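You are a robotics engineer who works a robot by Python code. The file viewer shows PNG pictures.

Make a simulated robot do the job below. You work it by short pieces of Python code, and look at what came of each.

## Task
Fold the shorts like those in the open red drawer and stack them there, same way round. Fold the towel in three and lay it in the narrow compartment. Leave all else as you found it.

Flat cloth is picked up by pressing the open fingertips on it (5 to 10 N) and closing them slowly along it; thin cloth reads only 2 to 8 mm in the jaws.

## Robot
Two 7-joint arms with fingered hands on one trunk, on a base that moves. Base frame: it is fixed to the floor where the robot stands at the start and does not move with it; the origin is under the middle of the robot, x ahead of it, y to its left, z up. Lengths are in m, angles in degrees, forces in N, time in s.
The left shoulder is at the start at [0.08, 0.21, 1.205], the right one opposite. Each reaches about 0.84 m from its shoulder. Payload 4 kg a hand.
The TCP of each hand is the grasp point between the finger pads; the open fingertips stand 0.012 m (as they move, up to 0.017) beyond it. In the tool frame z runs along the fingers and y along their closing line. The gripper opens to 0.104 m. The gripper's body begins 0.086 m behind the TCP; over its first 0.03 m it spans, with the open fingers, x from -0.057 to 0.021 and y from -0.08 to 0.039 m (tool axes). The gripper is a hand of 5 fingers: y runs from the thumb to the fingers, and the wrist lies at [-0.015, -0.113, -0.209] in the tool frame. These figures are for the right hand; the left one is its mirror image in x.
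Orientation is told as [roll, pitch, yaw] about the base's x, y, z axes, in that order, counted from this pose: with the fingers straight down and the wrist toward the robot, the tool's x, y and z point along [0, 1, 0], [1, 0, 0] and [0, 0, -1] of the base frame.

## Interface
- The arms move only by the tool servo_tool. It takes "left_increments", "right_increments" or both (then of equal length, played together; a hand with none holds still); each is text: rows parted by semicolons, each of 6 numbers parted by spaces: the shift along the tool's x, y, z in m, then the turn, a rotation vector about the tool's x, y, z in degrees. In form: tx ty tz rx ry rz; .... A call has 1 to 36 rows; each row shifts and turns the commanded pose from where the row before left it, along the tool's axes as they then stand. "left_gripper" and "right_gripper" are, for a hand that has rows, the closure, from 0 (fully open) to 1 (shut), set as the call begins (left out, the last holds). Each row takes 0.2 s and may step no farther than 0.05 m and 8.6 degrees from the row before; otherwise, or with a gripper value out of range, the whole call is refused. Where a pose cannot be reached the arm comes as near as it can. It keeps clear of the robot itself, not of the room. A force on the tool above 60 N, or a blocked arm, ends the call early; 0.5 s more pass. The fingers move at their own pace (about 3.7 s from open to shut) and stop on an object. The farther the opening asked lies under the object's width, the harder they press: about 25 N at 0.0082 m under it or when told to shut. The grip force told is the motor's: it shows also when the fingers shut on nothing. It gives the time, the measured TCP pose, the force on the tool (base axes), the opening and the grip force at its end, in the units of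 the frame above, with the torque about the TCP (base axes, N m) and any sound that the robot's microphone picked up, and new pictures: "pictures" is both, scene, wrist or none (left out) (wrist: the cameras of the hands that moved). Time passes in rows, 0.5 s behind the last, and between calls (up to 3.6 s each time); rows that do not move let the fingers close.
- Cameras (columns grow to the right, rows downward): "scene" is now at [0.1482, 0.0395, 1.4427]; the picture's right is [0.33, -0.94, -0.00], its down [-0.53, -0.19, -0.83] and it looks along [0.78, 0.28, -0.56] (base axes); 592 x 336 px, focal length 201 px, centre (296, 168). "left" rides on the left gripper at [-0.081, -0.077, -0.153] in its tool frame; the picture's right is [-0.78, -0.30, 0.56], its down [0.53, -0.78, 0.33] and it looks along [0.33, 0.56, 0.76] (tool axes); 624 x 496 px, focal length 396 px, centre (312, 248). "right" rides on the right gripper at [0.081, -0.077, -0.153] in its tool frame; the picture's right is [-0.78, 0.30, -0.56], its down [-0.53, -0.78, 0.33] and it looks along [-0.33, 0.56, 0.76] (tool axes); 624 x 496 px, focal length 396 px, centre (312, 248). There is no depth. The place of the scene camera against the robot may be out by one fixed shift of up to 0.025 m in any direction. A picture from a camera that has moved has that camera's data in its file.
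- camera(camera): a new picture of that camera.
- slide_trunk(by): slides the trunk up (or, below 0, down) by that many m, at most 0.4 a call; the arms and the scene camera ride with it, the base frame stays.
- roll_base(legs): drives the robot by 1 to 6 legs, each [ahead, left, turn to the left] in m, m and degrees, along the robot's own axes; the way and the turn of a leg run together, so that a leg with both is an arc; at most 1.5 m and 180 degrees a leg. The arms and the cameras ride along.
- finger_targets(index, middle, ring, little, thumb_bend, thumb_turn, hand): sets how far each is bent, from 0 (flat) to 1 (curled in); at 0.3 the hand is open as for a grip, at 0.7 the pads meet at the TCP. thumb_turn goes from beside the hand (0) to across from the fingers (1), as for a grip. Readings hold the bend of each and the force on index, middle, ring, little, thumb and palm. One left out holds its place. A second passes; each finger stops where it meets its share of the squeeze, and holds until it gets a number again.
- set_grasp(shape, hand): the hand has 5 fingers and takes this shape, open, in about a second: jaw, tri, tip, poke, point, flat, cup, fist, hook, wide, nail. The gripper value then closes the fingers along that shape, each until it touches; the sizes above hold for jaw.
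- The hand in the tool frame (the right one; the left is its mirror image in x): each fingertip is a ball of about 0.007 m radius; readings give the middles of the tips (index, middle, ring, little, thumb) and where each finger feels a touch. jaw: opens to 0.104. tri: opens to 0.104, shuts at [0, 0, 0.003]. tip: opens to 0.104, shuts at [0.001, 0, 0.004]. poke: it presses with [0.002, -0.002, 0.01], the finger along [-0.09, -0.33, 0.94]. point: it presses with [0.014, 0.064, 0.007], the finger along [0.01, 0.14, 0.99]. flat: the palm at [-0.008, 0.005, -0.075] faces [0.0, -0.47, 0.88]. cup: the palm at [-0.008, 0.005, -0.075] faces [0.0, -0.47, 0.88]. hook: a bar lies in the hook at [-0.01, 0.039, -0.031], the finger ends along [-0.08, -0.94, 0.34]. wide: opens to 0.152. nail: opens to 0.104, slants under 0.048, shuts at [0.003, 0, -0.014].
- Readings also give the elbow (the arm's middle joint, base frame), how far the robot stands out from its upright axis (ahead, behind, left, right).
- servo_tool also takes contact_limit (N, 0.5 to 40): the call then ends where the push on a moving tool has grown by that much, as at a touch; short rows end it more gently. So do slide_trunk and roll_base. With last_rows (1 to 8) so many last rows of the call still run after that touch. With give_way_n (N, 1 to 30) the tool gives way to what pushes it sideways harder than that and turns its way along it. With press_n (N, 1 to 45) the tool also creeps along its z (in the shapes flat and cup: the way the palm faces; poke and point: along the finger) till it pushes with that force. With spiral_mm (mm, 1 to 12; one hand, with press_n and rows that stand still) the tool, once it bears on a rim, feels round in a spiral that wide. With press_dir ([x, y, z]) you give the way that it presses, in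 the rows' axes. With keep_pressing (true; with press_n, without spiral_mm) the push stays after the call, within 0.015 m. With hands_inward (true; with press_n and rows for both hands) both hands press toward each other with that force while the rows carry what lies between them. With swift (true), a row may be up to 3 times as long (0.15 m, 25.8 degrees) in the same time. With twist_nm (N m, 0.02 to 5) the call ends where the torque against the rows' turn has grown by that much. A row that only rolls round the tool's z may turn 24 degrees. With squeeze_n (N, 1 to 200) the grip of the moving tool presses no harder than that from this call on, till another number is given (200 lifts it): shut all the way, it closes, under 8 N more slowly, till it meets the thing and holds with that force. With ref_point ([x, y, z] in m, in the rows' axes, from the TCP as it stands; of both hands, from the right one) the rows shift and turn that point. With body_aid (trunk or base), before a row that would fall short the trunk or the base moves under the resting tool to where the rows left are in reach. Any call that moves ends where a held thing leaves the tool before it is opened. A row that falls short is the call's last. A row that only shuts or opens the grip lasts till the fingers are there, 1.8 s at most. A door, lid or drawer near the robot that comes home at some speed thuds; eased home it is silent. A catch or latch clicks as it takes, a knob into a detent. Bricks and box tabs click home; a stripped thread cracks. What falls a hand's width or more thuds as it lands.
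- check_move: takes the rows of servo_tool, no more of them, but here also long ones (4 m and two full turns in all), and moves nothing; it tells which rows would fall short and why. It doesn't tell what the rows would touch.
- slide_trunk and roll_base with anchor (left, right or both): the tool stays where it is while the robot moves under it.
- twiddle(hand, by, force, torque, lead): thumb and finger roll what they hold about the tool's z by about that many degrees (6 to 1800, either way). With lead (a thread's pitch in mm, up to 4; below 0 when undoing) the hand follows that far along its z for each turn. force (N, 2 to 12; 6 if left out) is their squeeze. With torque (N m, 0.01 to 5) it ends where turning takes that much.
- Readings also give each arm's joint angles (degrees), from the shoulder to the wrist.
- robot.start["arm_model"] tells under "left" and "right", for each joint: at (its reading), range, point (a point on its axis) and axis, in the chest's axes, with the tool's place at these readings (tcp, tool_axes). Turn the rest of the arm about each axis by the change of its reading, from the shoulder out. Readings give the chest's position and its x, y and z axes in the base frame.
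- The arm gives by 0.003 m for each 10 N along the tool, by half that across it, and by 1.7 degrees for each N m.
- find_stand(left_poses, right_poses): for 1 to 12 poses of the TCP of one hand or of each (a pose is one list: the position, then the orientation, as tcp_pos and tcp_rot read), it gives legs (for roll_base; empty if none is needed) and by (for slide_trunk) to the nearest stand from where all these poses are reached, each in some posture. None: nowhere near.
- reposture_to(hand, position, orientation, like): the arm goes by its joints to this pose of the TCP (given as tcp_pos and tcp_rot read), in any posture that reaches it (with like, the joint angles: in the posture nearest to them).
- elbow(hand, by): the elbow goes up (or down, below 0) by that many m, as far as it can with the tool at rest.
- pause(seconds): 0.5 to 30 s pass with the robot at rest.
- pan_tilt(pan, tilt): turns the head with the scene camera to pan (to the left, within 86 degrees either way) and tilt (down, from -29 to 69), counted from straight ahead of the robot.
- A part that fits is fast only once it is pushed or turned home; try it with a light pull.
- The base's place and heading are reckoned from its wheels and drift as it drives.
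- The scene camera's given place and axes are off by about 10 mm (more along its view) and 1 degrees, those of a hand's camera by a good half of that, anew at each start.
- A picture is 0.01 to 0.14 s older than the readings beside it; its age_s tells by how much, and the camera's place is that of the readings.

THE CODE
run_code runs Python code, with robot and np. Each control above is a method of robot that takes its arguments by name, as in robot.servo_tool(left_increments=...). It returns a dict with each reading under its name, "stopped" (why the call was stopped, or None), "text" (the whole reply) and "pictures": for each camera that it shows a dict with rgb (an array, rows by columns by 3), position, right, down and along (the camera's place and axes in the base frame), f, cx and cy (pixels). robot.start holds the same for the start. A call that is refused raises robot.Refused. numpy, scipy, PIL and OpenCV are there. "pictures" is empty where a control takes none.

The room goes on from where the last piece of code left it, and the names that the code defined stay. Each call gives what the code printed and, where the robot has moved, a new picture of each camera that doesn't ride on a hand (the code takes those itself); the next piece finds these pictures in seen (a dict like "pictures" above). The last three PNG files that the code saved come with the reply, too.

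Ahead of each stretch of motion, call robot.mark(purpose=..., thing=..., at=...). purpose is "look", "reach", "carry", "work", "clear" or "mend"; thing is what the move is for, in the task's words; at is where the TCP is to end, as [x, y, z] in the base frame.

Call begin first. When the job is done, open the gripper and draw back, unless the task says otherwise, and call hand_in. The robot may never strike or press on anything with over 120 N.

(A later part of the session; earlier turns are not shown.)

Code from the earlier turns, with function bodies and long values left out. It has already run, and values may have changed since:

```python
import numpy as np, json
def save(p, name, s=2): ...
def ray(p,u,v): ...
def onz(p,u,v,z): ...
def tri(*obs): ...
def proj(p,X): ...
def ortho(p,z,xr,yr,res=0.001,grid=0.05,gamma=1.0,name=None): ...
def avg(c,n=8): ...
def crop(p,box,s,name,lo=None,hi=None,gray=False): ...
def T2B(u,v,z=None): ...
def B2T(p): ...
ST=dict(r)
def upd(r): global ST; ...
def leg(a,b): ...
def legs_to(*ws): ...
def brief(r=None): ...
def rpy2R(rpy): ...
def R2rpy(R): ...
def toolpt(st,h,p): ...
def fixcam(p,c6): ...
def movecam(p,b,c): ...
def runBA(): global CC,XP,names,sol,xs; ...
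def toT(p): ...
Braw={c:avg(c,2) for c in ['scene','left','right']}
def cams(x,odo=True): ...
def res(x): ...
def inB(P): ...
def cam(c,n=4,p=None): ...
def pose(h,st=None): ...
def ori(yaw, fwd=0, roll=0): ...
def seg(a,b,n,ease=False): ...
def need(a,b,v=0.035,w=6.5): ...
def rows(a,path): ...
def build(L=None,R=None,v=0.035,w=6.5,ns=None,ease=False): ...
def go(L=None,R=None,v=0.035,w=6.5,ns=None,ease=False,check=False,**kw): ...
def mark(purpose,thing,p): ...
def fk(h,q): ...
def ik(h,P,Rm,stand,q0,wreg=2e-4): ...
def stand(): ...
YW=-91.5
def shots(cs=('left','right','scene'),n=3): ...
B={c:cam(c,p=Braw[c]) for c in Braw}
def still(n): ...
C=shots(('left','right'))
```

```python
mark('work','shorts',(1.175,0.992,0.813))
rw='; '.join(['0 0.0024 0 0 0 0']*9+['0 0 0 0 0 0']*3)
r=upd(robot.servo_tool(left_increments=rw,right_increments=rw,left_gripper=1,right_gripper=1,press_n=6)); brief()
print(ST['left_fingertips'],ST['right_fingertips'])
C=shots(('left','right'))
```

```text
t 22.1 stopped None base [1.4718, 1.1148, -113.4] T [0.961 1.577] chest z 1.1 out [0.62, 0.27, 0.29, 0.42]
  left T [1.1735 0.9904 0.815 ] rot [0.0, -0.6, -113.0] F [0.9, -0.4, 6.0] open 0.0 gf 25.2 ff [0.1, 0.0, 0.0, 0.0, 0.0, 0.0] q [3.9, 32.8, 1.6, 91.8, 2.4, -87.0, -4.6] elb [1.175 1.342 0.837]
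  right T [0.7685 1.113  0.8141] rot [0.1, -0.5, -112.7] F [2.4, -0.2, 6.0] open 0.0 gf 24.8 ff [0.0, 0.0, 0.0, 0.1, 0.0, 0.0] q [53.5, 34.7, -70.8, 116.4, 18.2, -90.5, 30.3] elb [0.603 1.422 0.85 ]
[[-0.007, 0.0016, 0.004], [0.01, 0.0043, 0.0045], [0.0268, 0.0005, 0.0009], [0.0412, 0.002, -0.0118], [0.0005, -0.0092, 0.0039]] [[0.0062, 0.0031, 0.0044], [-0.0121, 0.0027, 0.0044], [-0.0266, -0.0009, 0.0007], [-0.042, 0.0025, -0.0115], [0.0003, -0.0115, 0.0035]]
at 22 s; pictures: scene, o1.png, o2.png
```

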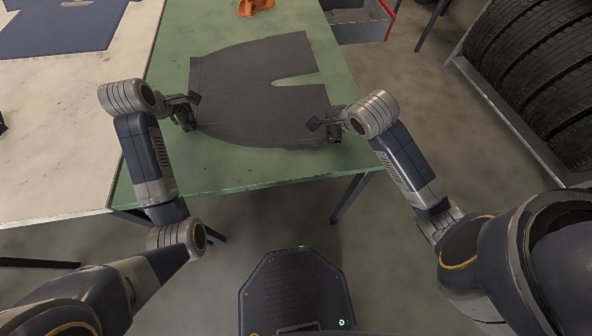

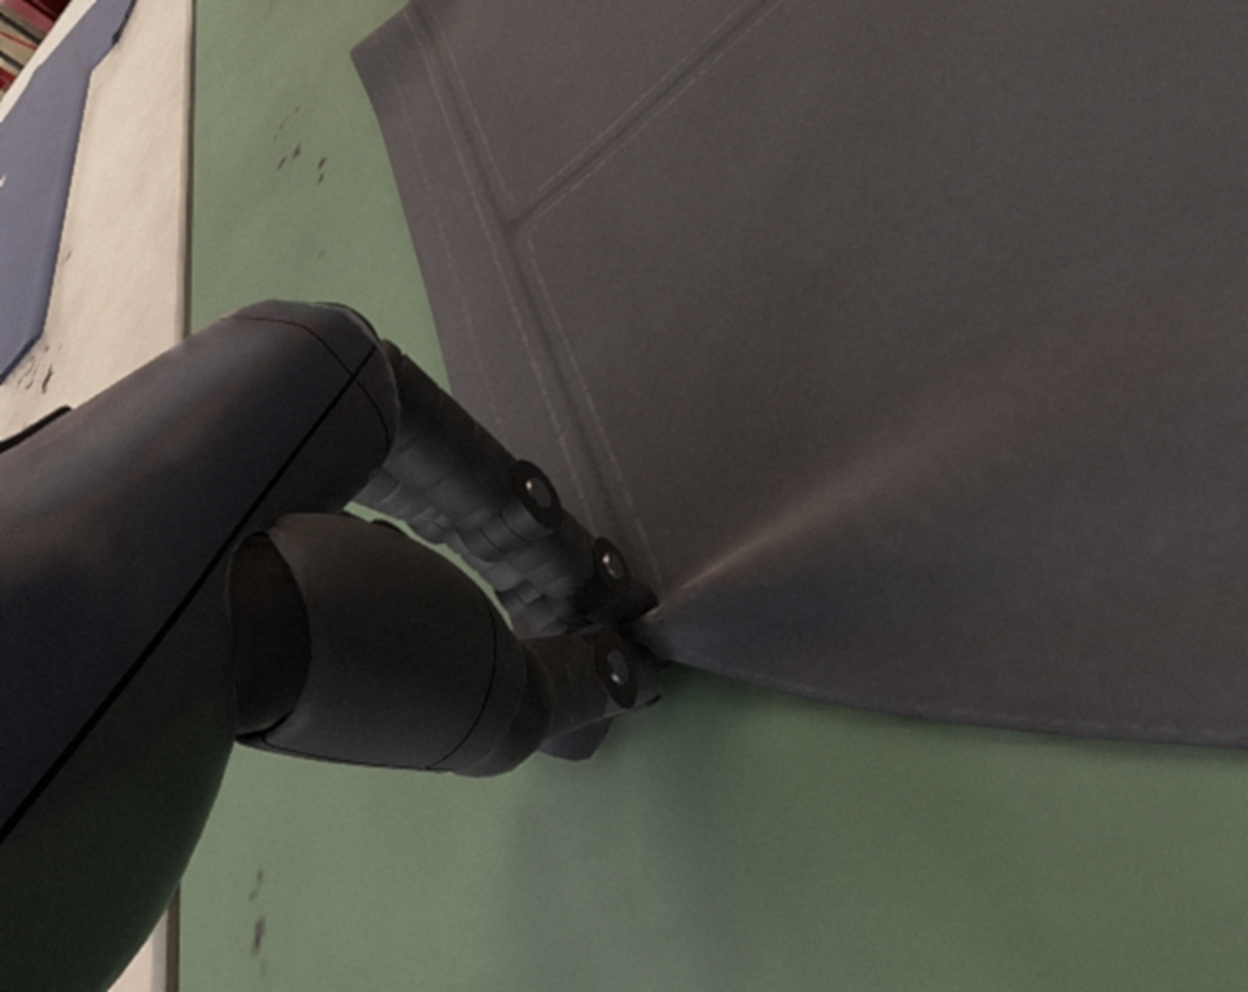

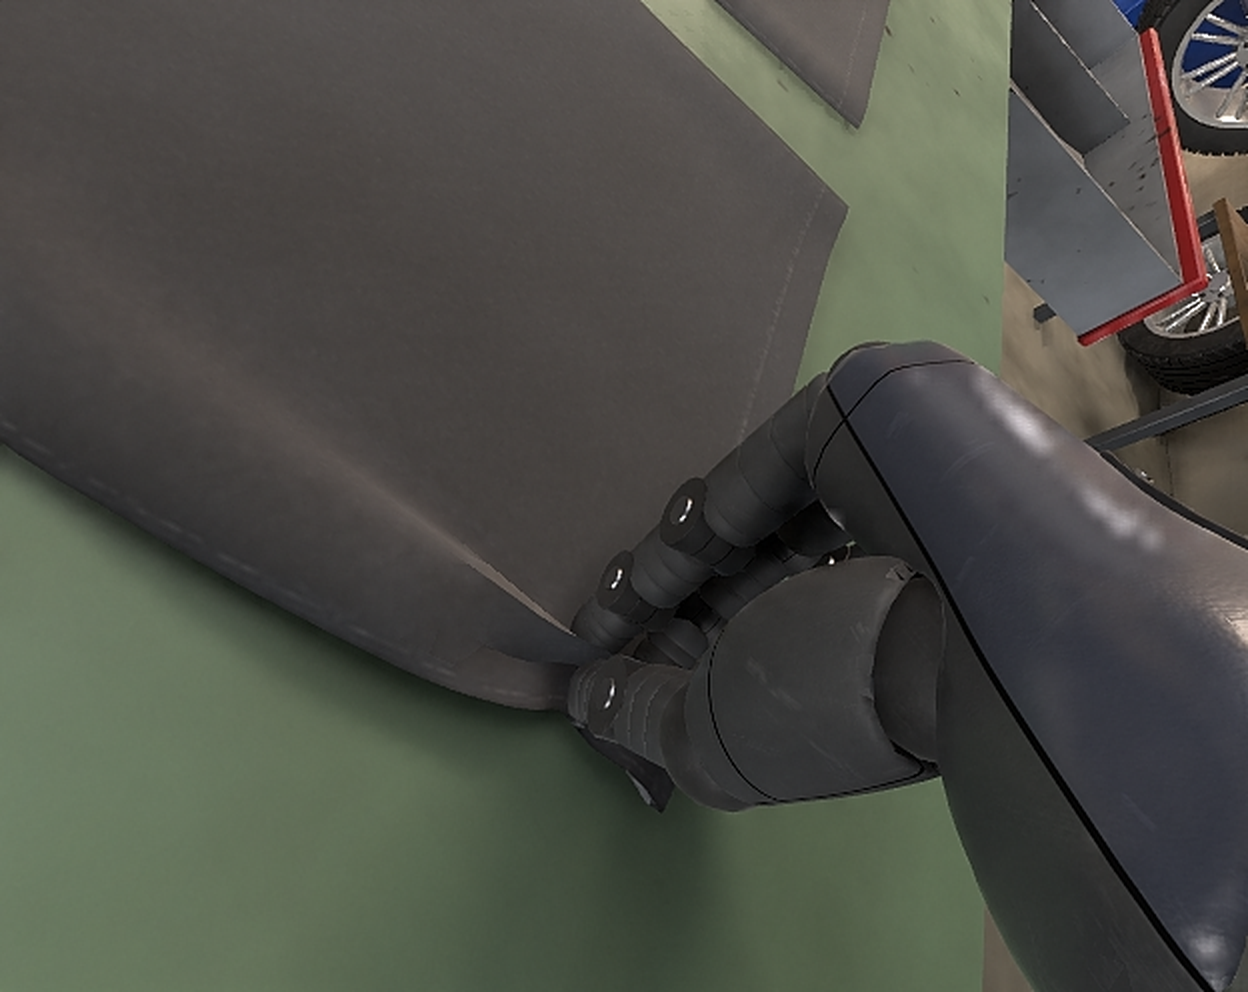

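```python
def arc(th,k=0.85):
    t=np.radians(th); s=(1-np.cos(t))/2
    Lp=(1.1735-0.0105*s,0.835+0.153*np.cos(t),0.817+0.155*k*np.sin(t))
    Rp=(0.7685-0.0165*s,0.840+0.270*np.cos(t),0.817+0.273*k*np.sin(t))
    return (Lp,ori(YW)),(Rp,ori(YW))
W=[arc(t) for t in (4,10,17,24,31,38,45,52,57,60)]
mark('work','shorts',W[-1][1][0])
r=go(L=[w[0] for w in W],R=[w[1] for w in W],ns=[1]*len(W))
C=shots()
```

```text
t 25.3 stopped None base [1.4718, 1.1147, -113.4] T [0.961 1.577] chest z 1.0992 out [0.7, 0.27, 0.29, 0.42]
  left T [1.1724 0.9118 0.927 ] rot [0.2, 0.4, -112.9] F [-1.7, 0.3, -2.2] open 0.0 gf 25.0 ff [0.0, 0.1, 0.0, 0.1, 0.1, 0.0] q [3.7, 59.0, 1.0, 71.8, 1.5, -94.1, -3.6] elb [1.177 1.241 0.928]
  right T [0.7641 0.9736 1.0155] rot [-0.3, 0.3, -113.2] F [0.5, 0.7, 0.9] open 0.0 gf 25.3 ff [0.0, 0.0, 0.0, 0.0, 0.0, 0.0] q [25.6, 77.6, -43.5, 81.1, 41.0, -101.1, 29.0] elb [0.604 1.25  1.021]
at 26 s; pictures: scene, o1.png, o2.png, o3.png
```

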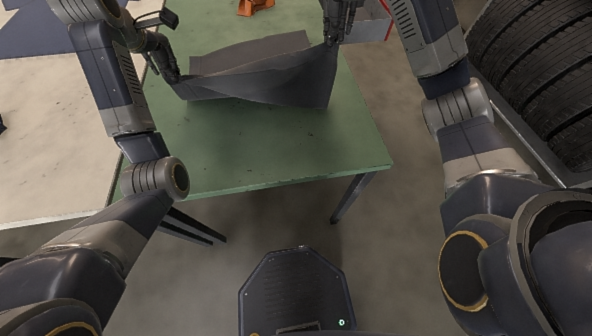

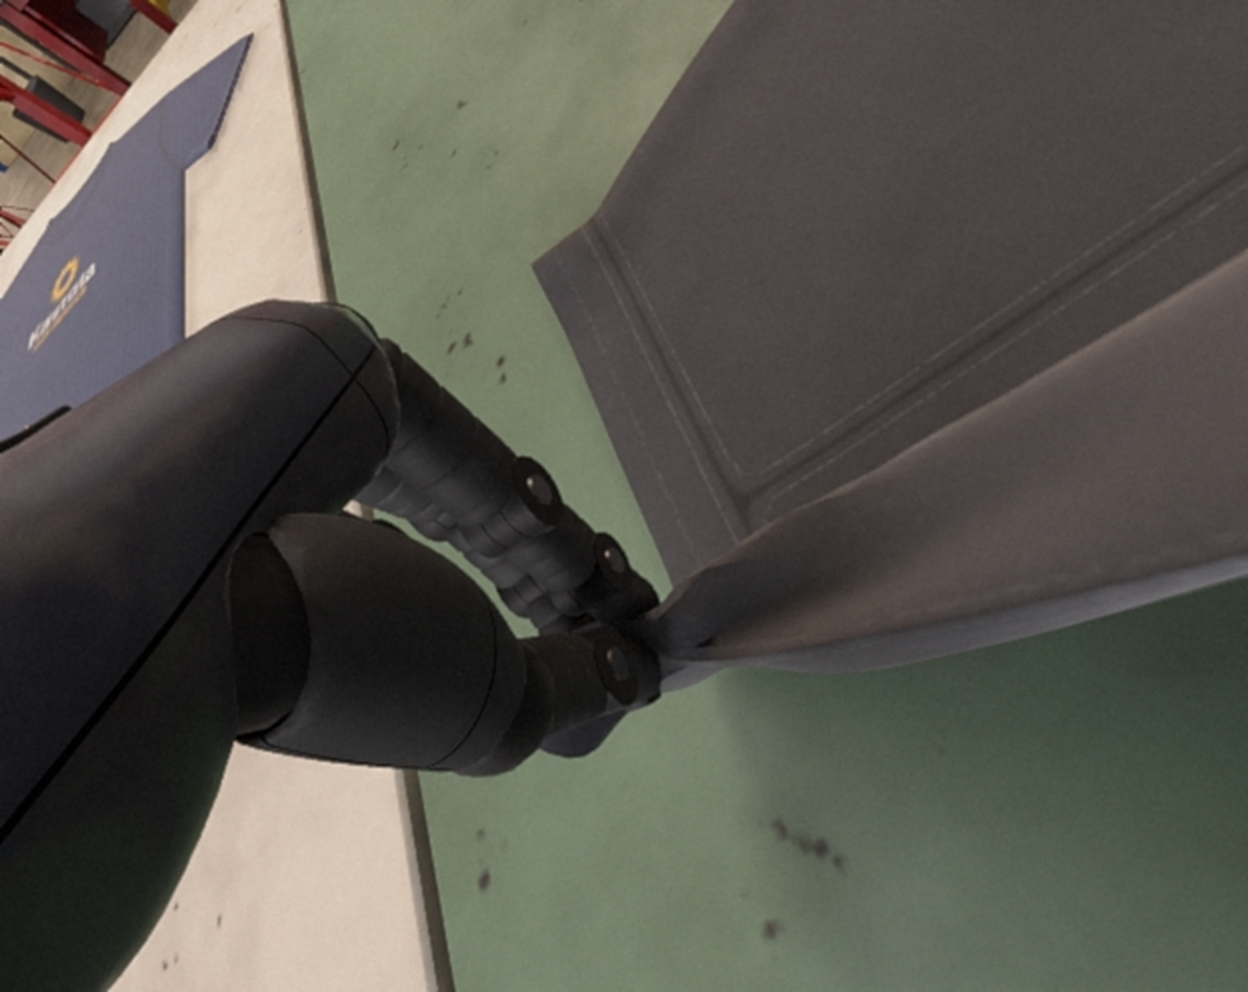

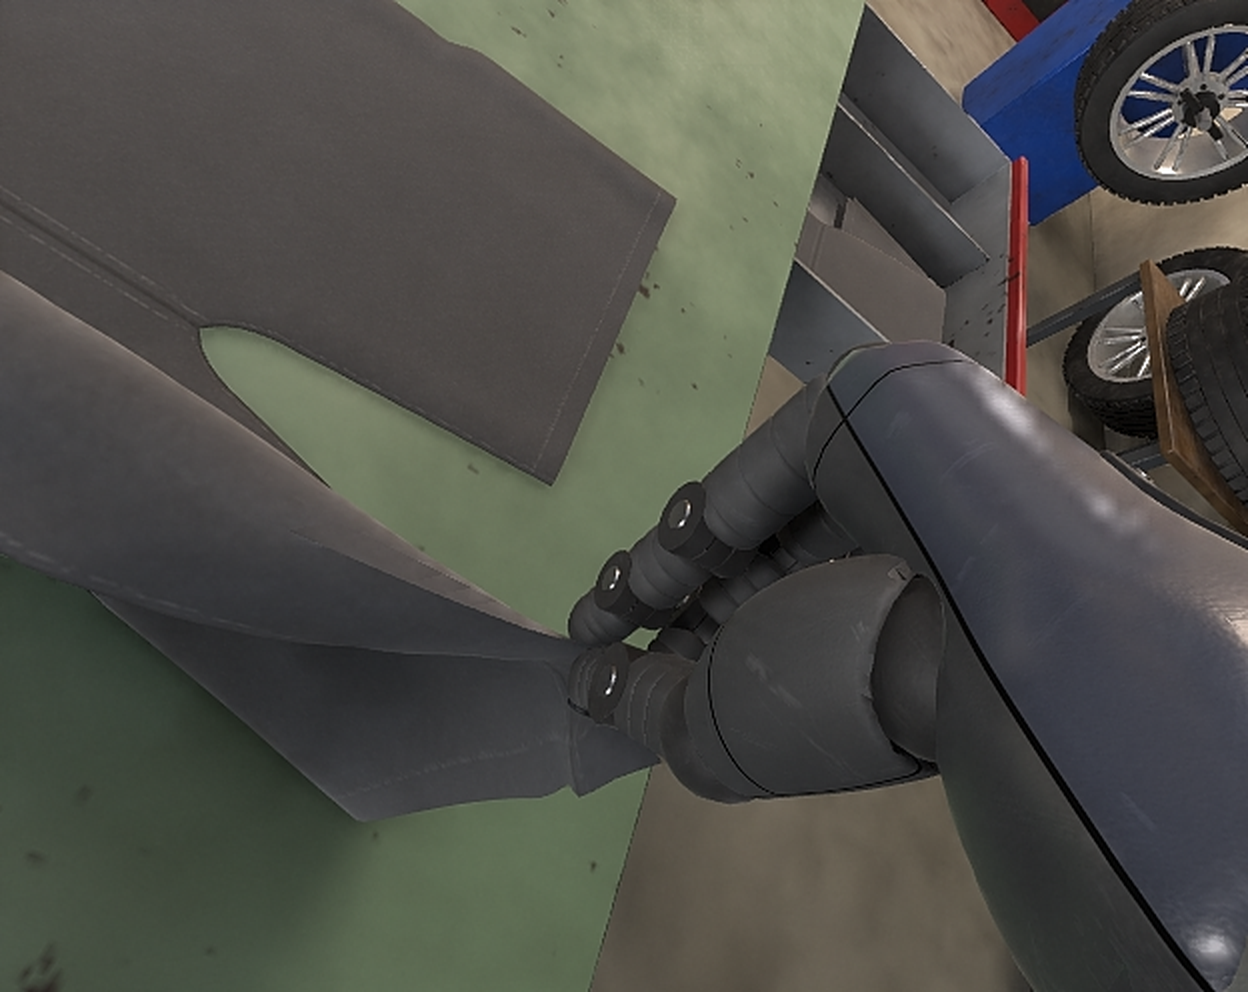

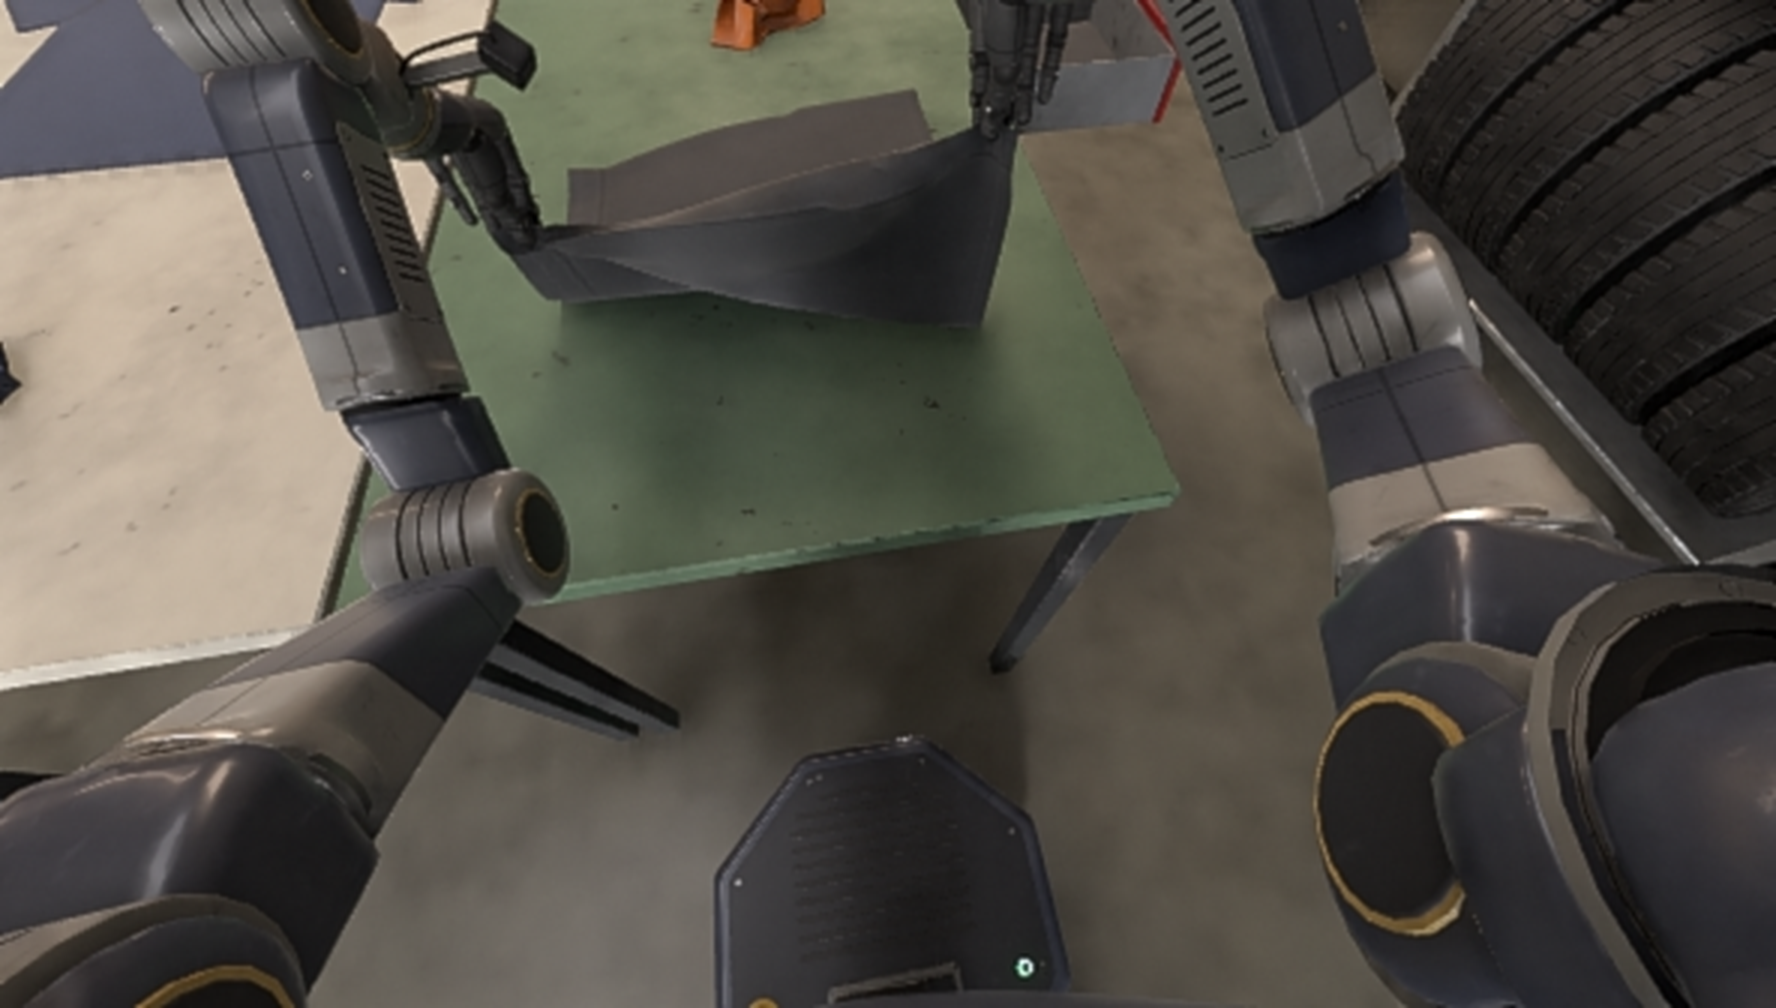

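```python
mark('work','shorts',(0.758,0.74,1.01))
r=go(L=[((1.172,0.908,0.912),ori(YW))],R=[((0.764,0.935,1.02),ori(YW))],ns=[2])
r=upd(robot.roll_base(legs=[[0.195,0,0]])); brief()
C=shots()
```

```text
t 26.4 stopped None base [1.4718, 1.1147, -113.4] T [0.961 1.577] chest z 1.0992 out [0.7, 0.27, 0.29, 0.41]
  left T [1.1715 0.908  0.9118] rot [-0.4, 0.1, -112.9] F [-0.7, -0.1, -1.5] open 0.0 gf 25.1 ff [0.1, 0.0, 0.1, 0.1, 0.1, 0.1] q [3.6, 57.3, 1.4, 71.4, 1.8, -91.6, -3.6] elb [1.177 1.246 0.92 ]
  right T [0.7646 0.9351 1.0198] rot [0.2, 0.4, -113.1] F [1.1, 0.2, 0.7] open 0.0 gf 25.1 ff [0.0, 0.0, 0.0, 0.1, 0.1, 0.0] q [22.0, 80.7, -42.9, 70.2, 40.4, -96.1, 25.4] elb [0.619 1.238 1.036]
t 28.3 stopped None base [1.3964, 0.927, -113.4] T [0.959 1.374] chest z 1.0993 out [0.7, 0.27, 0.29, 0.41]
  left T [1.1644 0.7101 0.9136] rot [-0.4, -0.1, -113.1] F [-0.5, 0.0, -2.0] open 0.0 gf 25.1 ff [0.0, 0.1, 0.0, 0.0, 0.1, 0.0] q [3.7, 57.2, 1.4, 71.7, 1.8, -91.8, -3.6] elb [1.171 1.046 0.92 ]
  right T [0.757  0.7388 1.0216] rot [0.2, 0.1, -113.3] F [1.6, -0.4, 0.7] open 0.0 gf 24.9 ff [0.0, 0.1, 0.0, 0.0, 0.0, 0.1] q [22.1, 80.6, -42.9, 70.6, 40.4, -96.2, 25.5] elb [0.613 1.04  1.036]
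at 29 s; pictures: scene, o1.png, o2.png, o3.png
```

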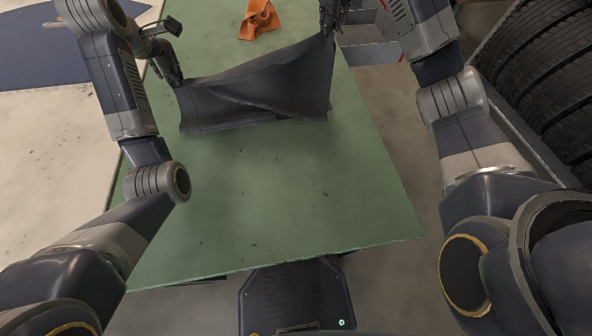

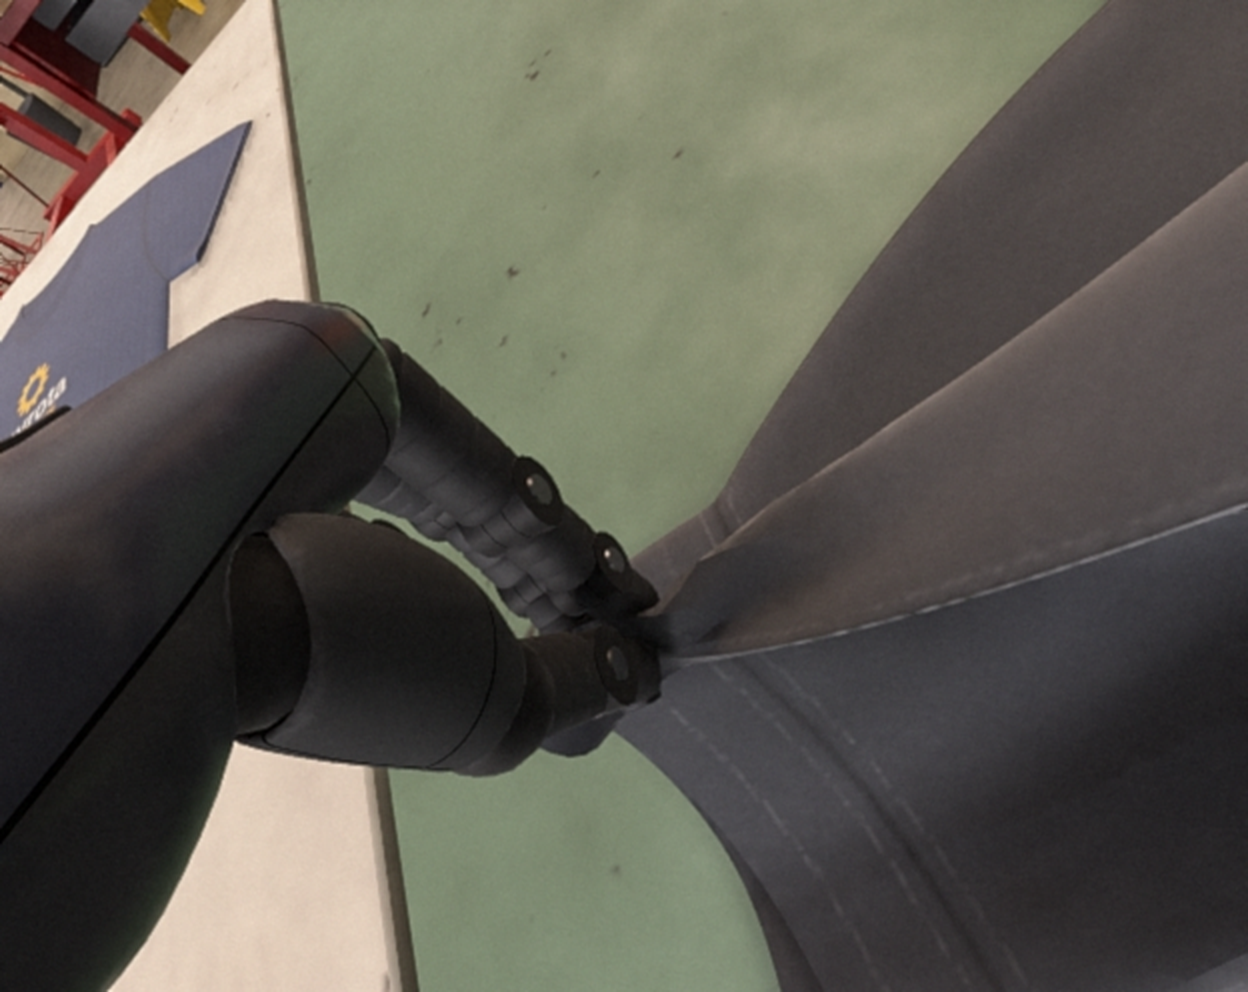

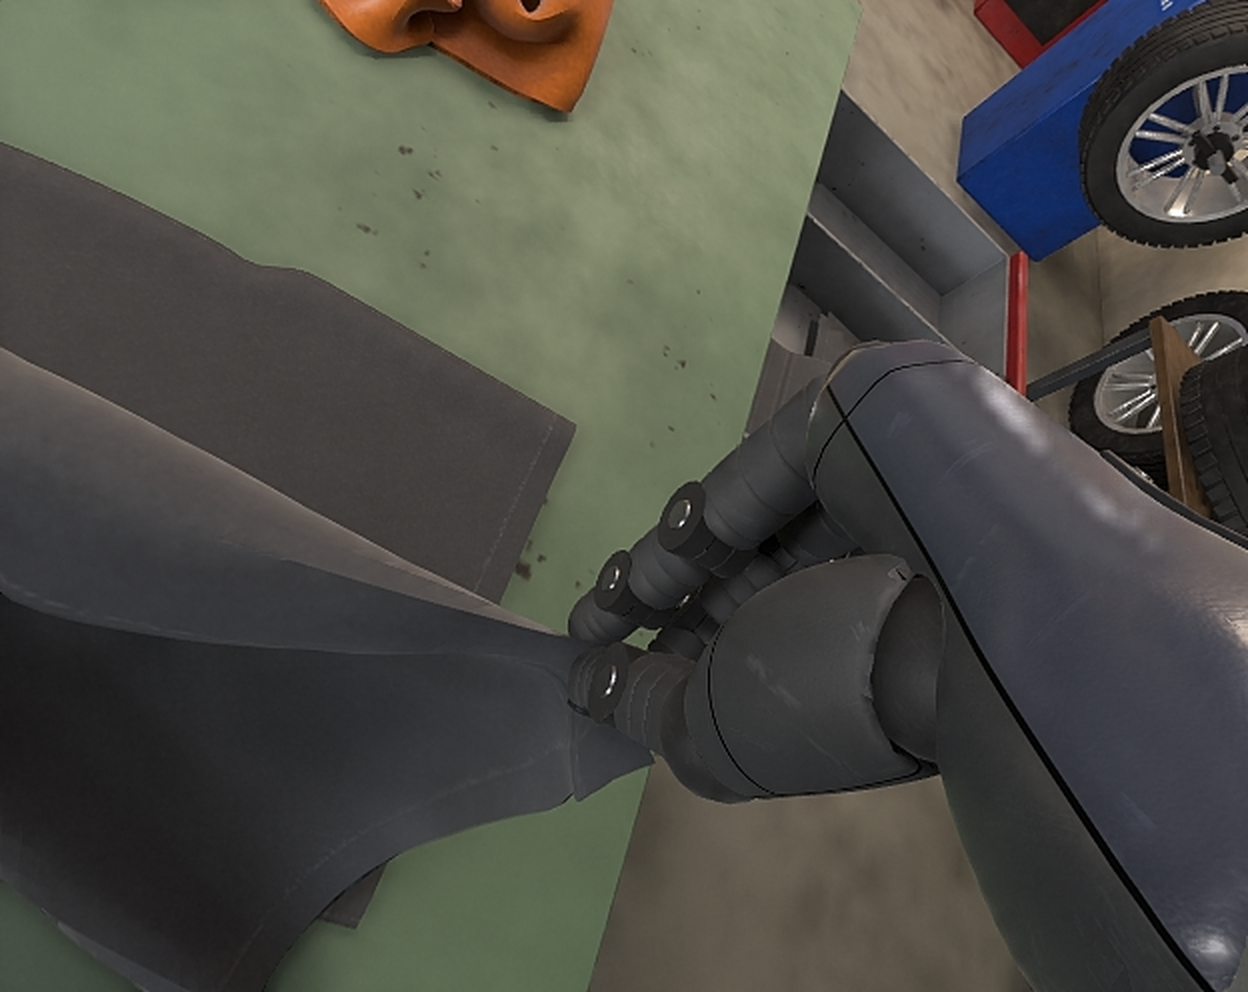

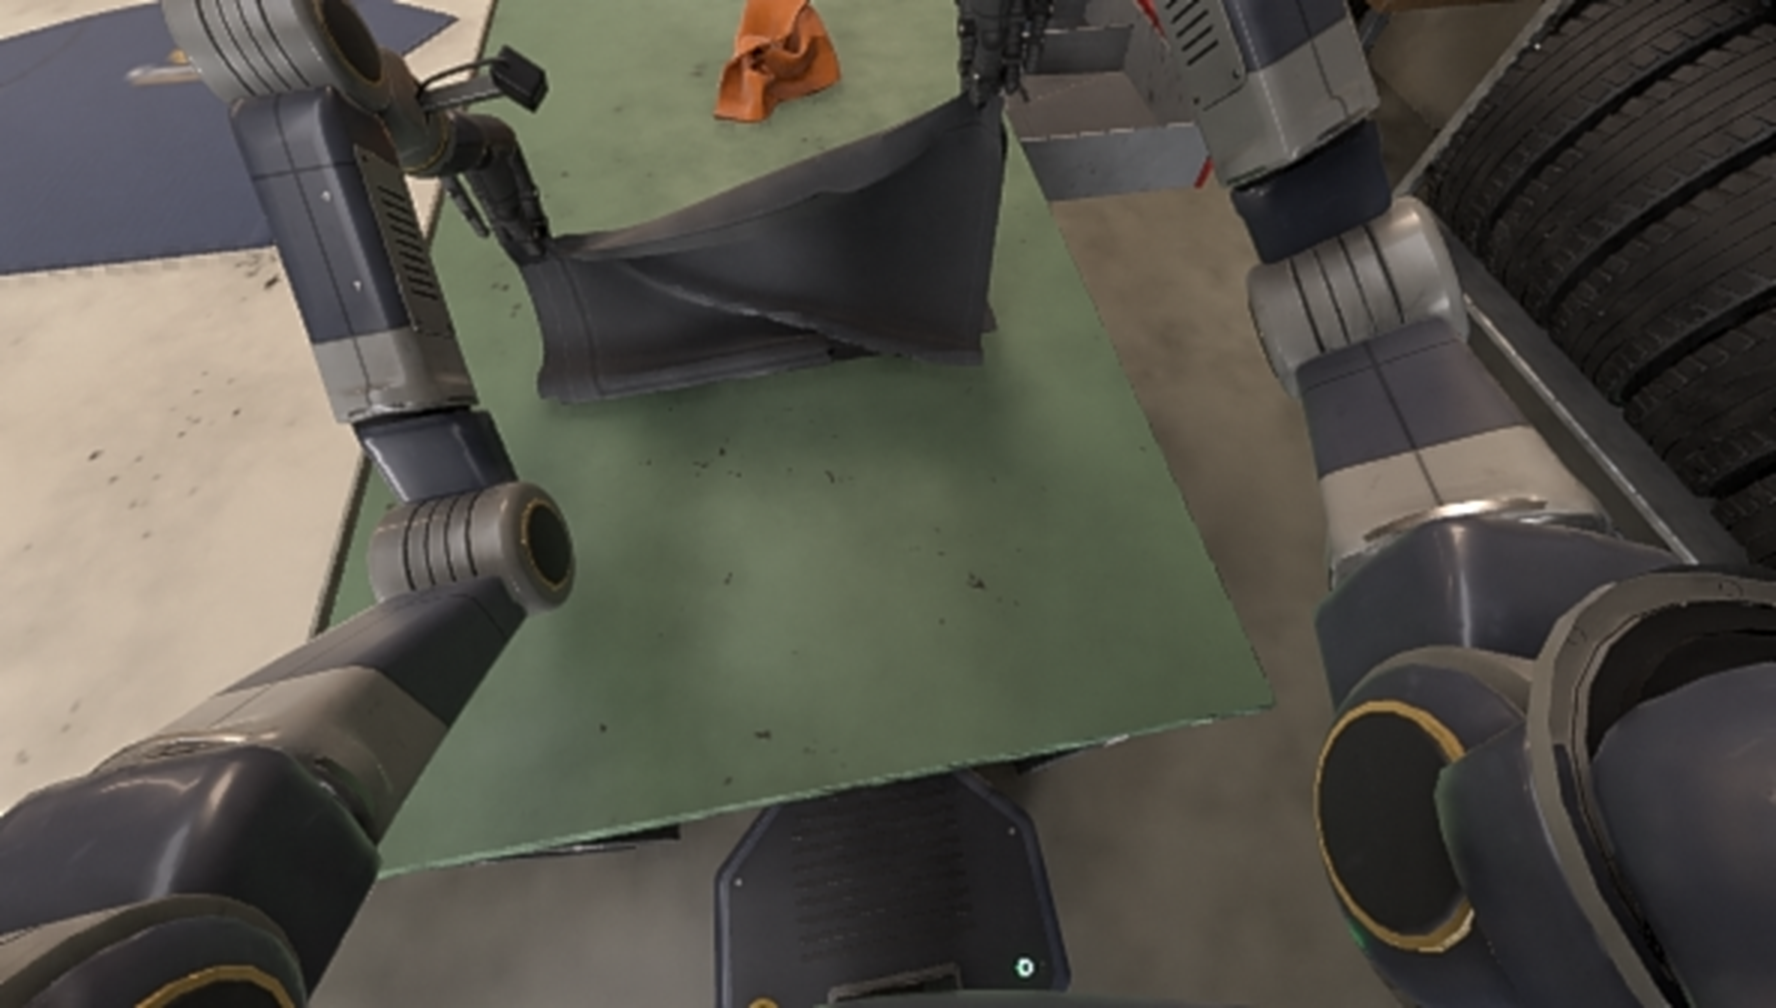

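```python
print('hemR',onz(C['right'],576/2,425/2,0.812),'hemRin',onz(C['right'],357/2,927/2,0.803),'notch',onz(C['right'],262/2,265/2,0.81))
print('band corner R',onz(C['left'],718/2,497/2,0.82), 'before',onz(B['left'],514/2,211/2,0.82))
print('fold waist',onz(C['scene'],541/3,400/3,0.81),'crotch',onz(C['scene'],835/3,352/3,0.81),'hemLin',onz(C['scene'],981/3,362/3,0.81),'corner',onz(C['scene'],1272/3,704/3,0.798))
ortho(C['scene'],0.808,(0.55,1.42),(0.4,1.3),res=0.001,grid=0.05,gamma=0.8,name='o1.png');
```

```text
hemR [0.72235118 0.52686126 0.812     ] hemRin [0.72399492 0.80202611 0.803     ] notch [0.90541929 0.5521654  0.81      ]
band corner R [1.15075726 0.6391898  0.82      ] before [1.14937152 0.65656164 0.82      ]
fold waist [1.19985492 0.8139112  0.81      ] crotch [0.90247115 0.80781625 0.81      ] hemLin [0.75550023 0.85028163 0.81      ] corner [0.61799427 1.22512799 0.798     ]
at 29 s; pictures: o1.png
```

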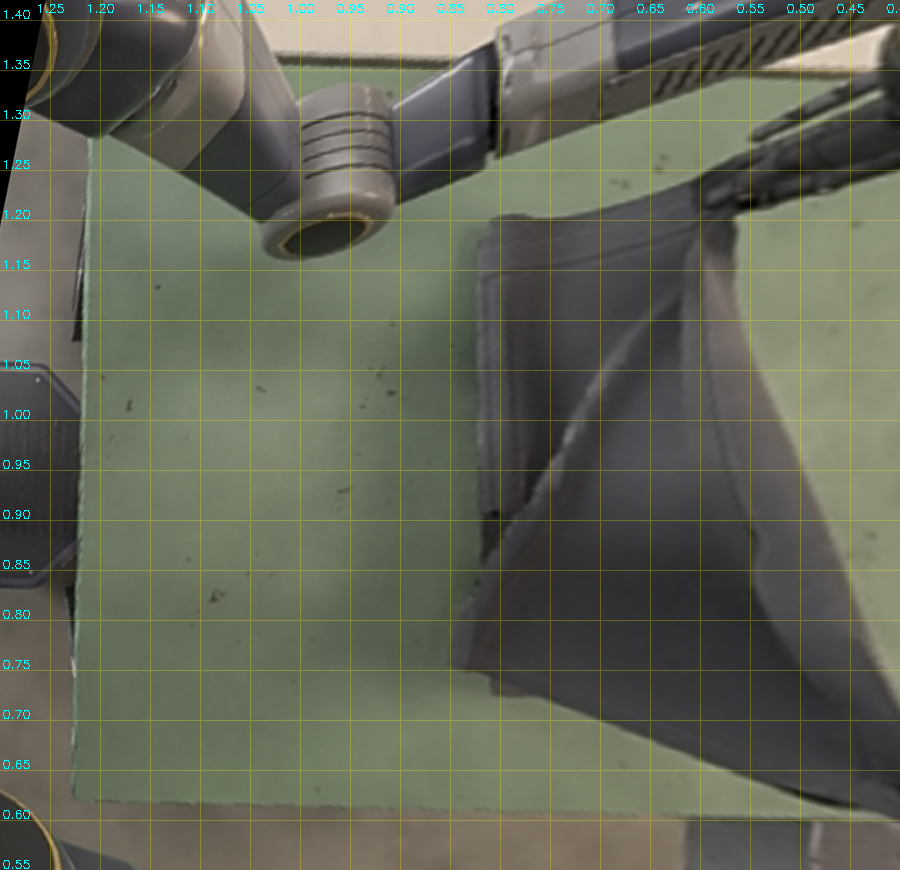

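```python
Lw=[((1.164,0.700,0.903),ori(YW)),((1.164,0.687,0.878),ori(YW)),((1.164,0.677,0.852),ori(YW)),((1.164,0.673,0.832),ori(YW))]
Rw=[((0.755,0.675,0.995),ori(YW,2)),((0.754,0.615,0.945),ori(YW,5)),((0.753,0.577,0.885),ori(YW,8)),((0.753,0.566,0.832),ori(YW,11))]
r=go(Lw,Rw,ns=[3,3,3,3],check=True)
if 'short' not in r['text'] or 'no row' in r['text'].lower() or 'none' in r['text'].lower():
    pass
```

```text
every row is in reach
left fingertips at the last pose, as now bent (base frame): [[1.322, 0.198, 0.827], [1.336, 0.191, 0.827], [1.353, 0.188, 0.83], [1.366, 0.18, 0.843], [1.332, 0.208, 0.827]]
right fingertips at the last pose, as now bent (base frame): [[0.911, 0.242, 0.827], [0.895, 0.254, 0.829], [0.882, 0.261, 0.83], [0.868, 0.266, 0.843], [0.911, 0.256, 0.826]]
at 29 s; pictures: scene
```

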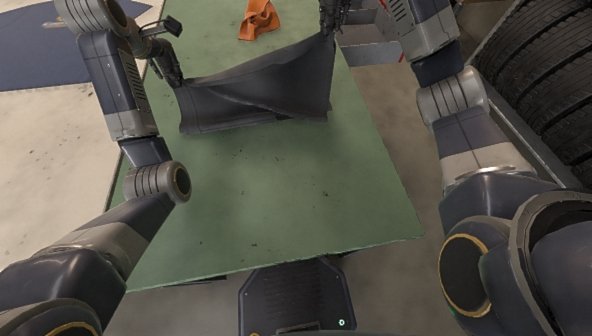

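```python
mark('work','shorts',Rw[-1][0])
r=go(Lw,Rw,ns=[3,3,3,3])
C=shots()
```

```text
t 32.5 stopped None base [1.3963, 0.9269, -113.4] T [0.959 1.374] chest z 1.0992 out [0.85, 0.27, 0.29, 0.31]
  left T [1.1634 0.6713 0.8307] rot [0.1, 0.1, -113.1] F [-0.7, -1.4, -0.4] open 0.0 gf 24.6 ff [0.0, 0.0, 0.0, 0.0, 0.1, 0.0] q [3.4, 54.1, 1.1, 58.9, 1.5, -75.9, -3.9] elb [1.169 1.056 0.907]
  right T [0.7518 0.5639 0.8313] rot [-0.1, -11.0, -112.8] F [1.2, -1.7, 1.5] open 0.0 gf 25.0 ff [0.0, 0.0, 0.0, 0.1, 0.0, 0.1] q [3.9, 75.9, -42.2, 16.3, 33.3, -40.4, 9.8] elb [0.702 1.017 1.012]
at 33 s; pictures: scene, o1.png, o2.png, o3.png
```

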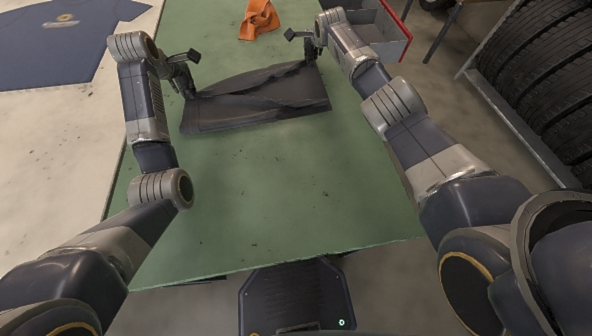

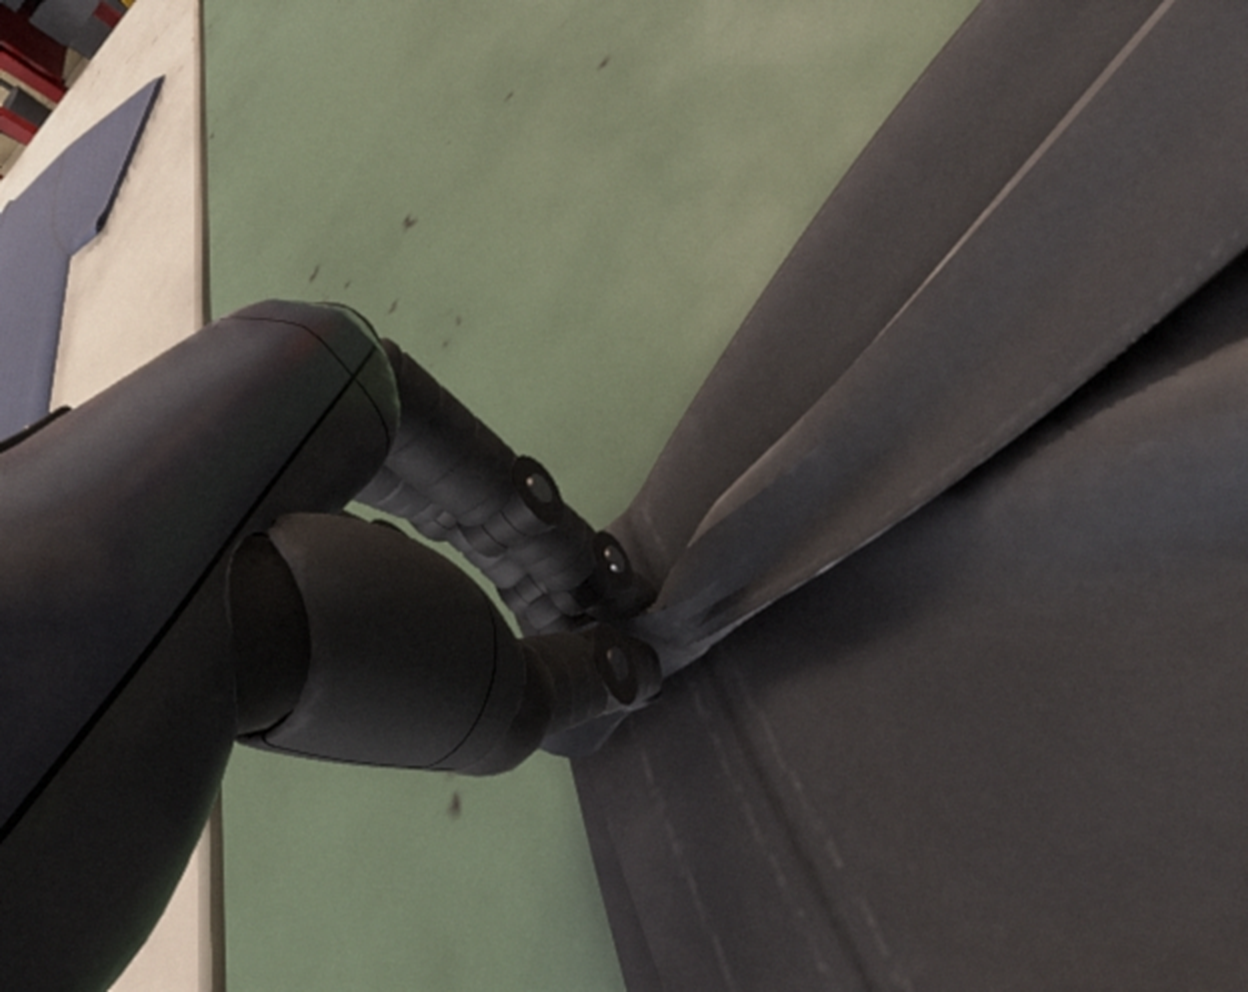

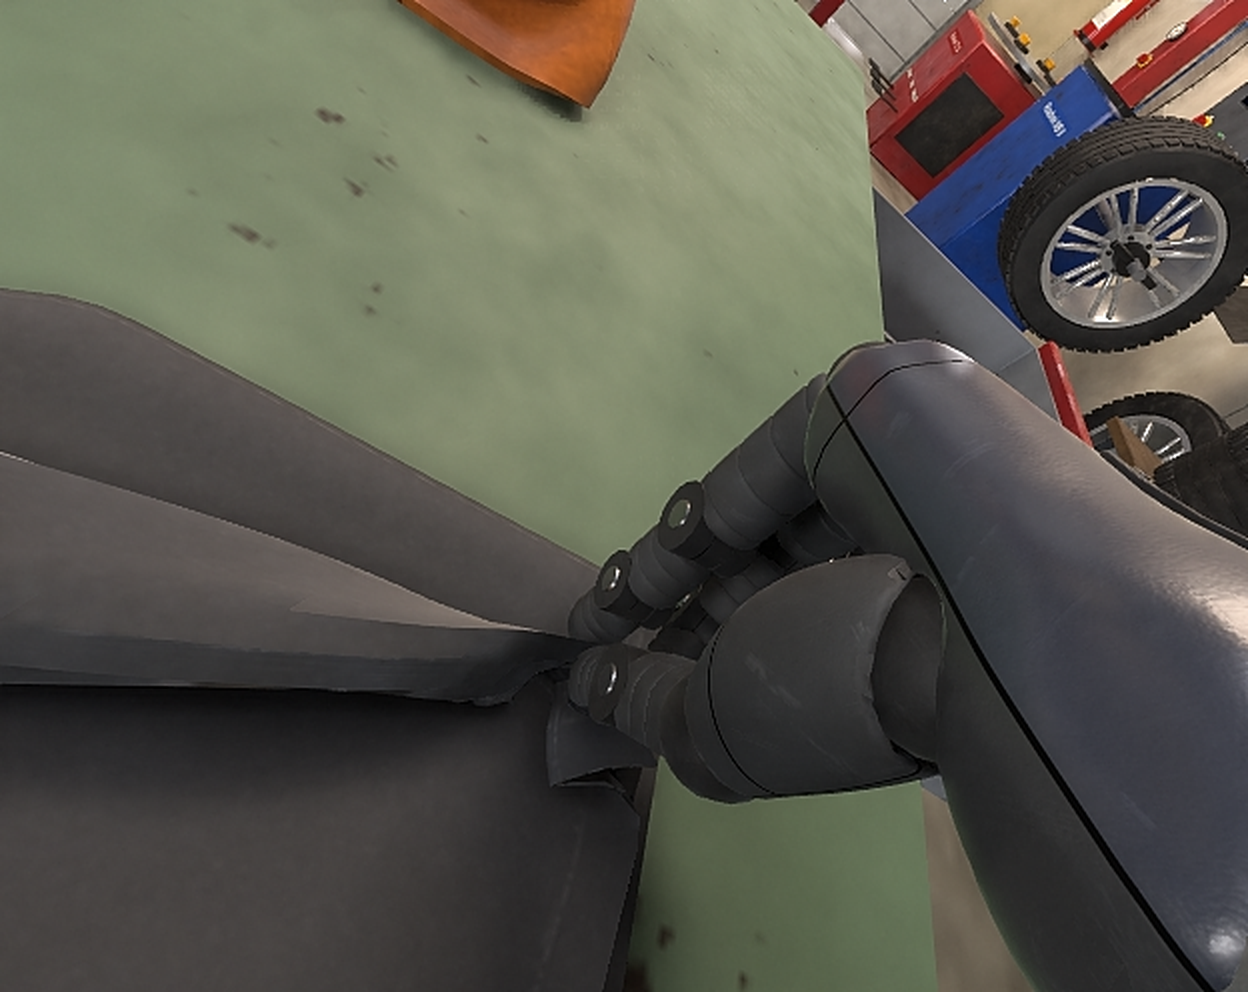

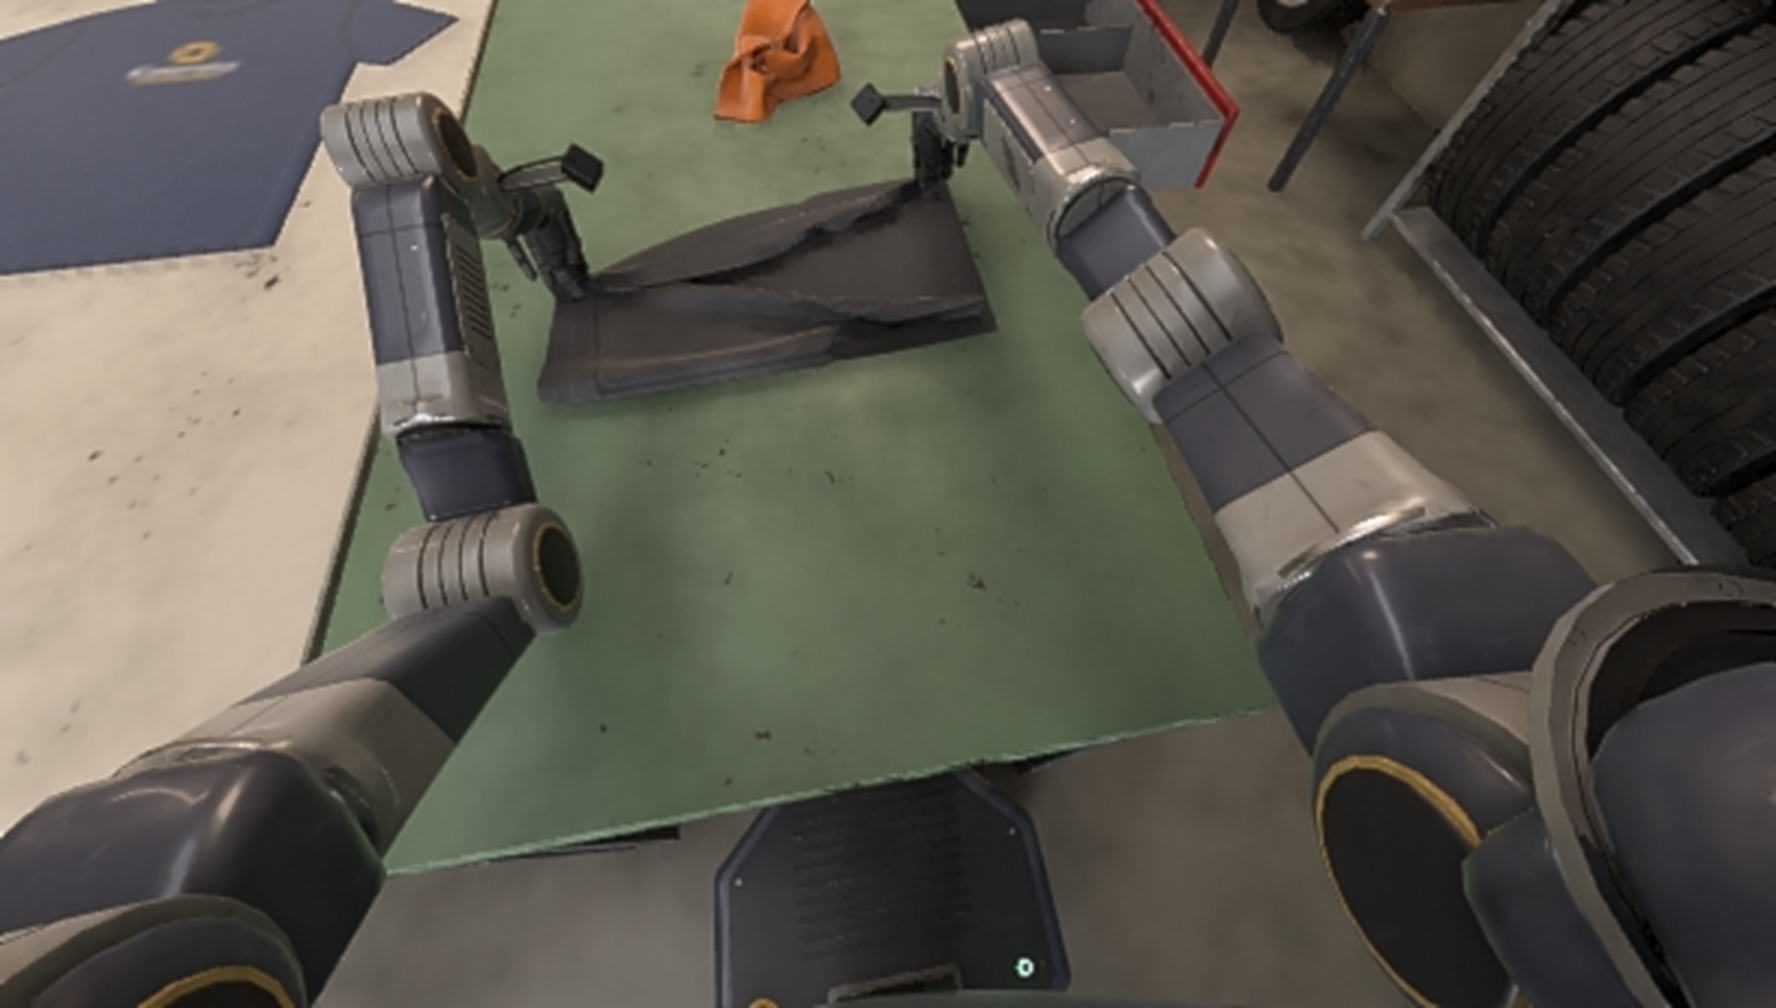

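```python
C=shots(n=10)
crop(C['scene'],(165,45,345,145),8,'o1.png',15,120)
ortho(C['scene'],0.815,(0.65,1.3),(0.45,0.95),res=0.0006,grid=0.05,gamma=0.6,name='o2.png');
crop(C['right'],(0,120,400,496),3,'o3.png',15,130)
```

```text
at 33 s; pictures: o1.png, o2.png, o3.png
```

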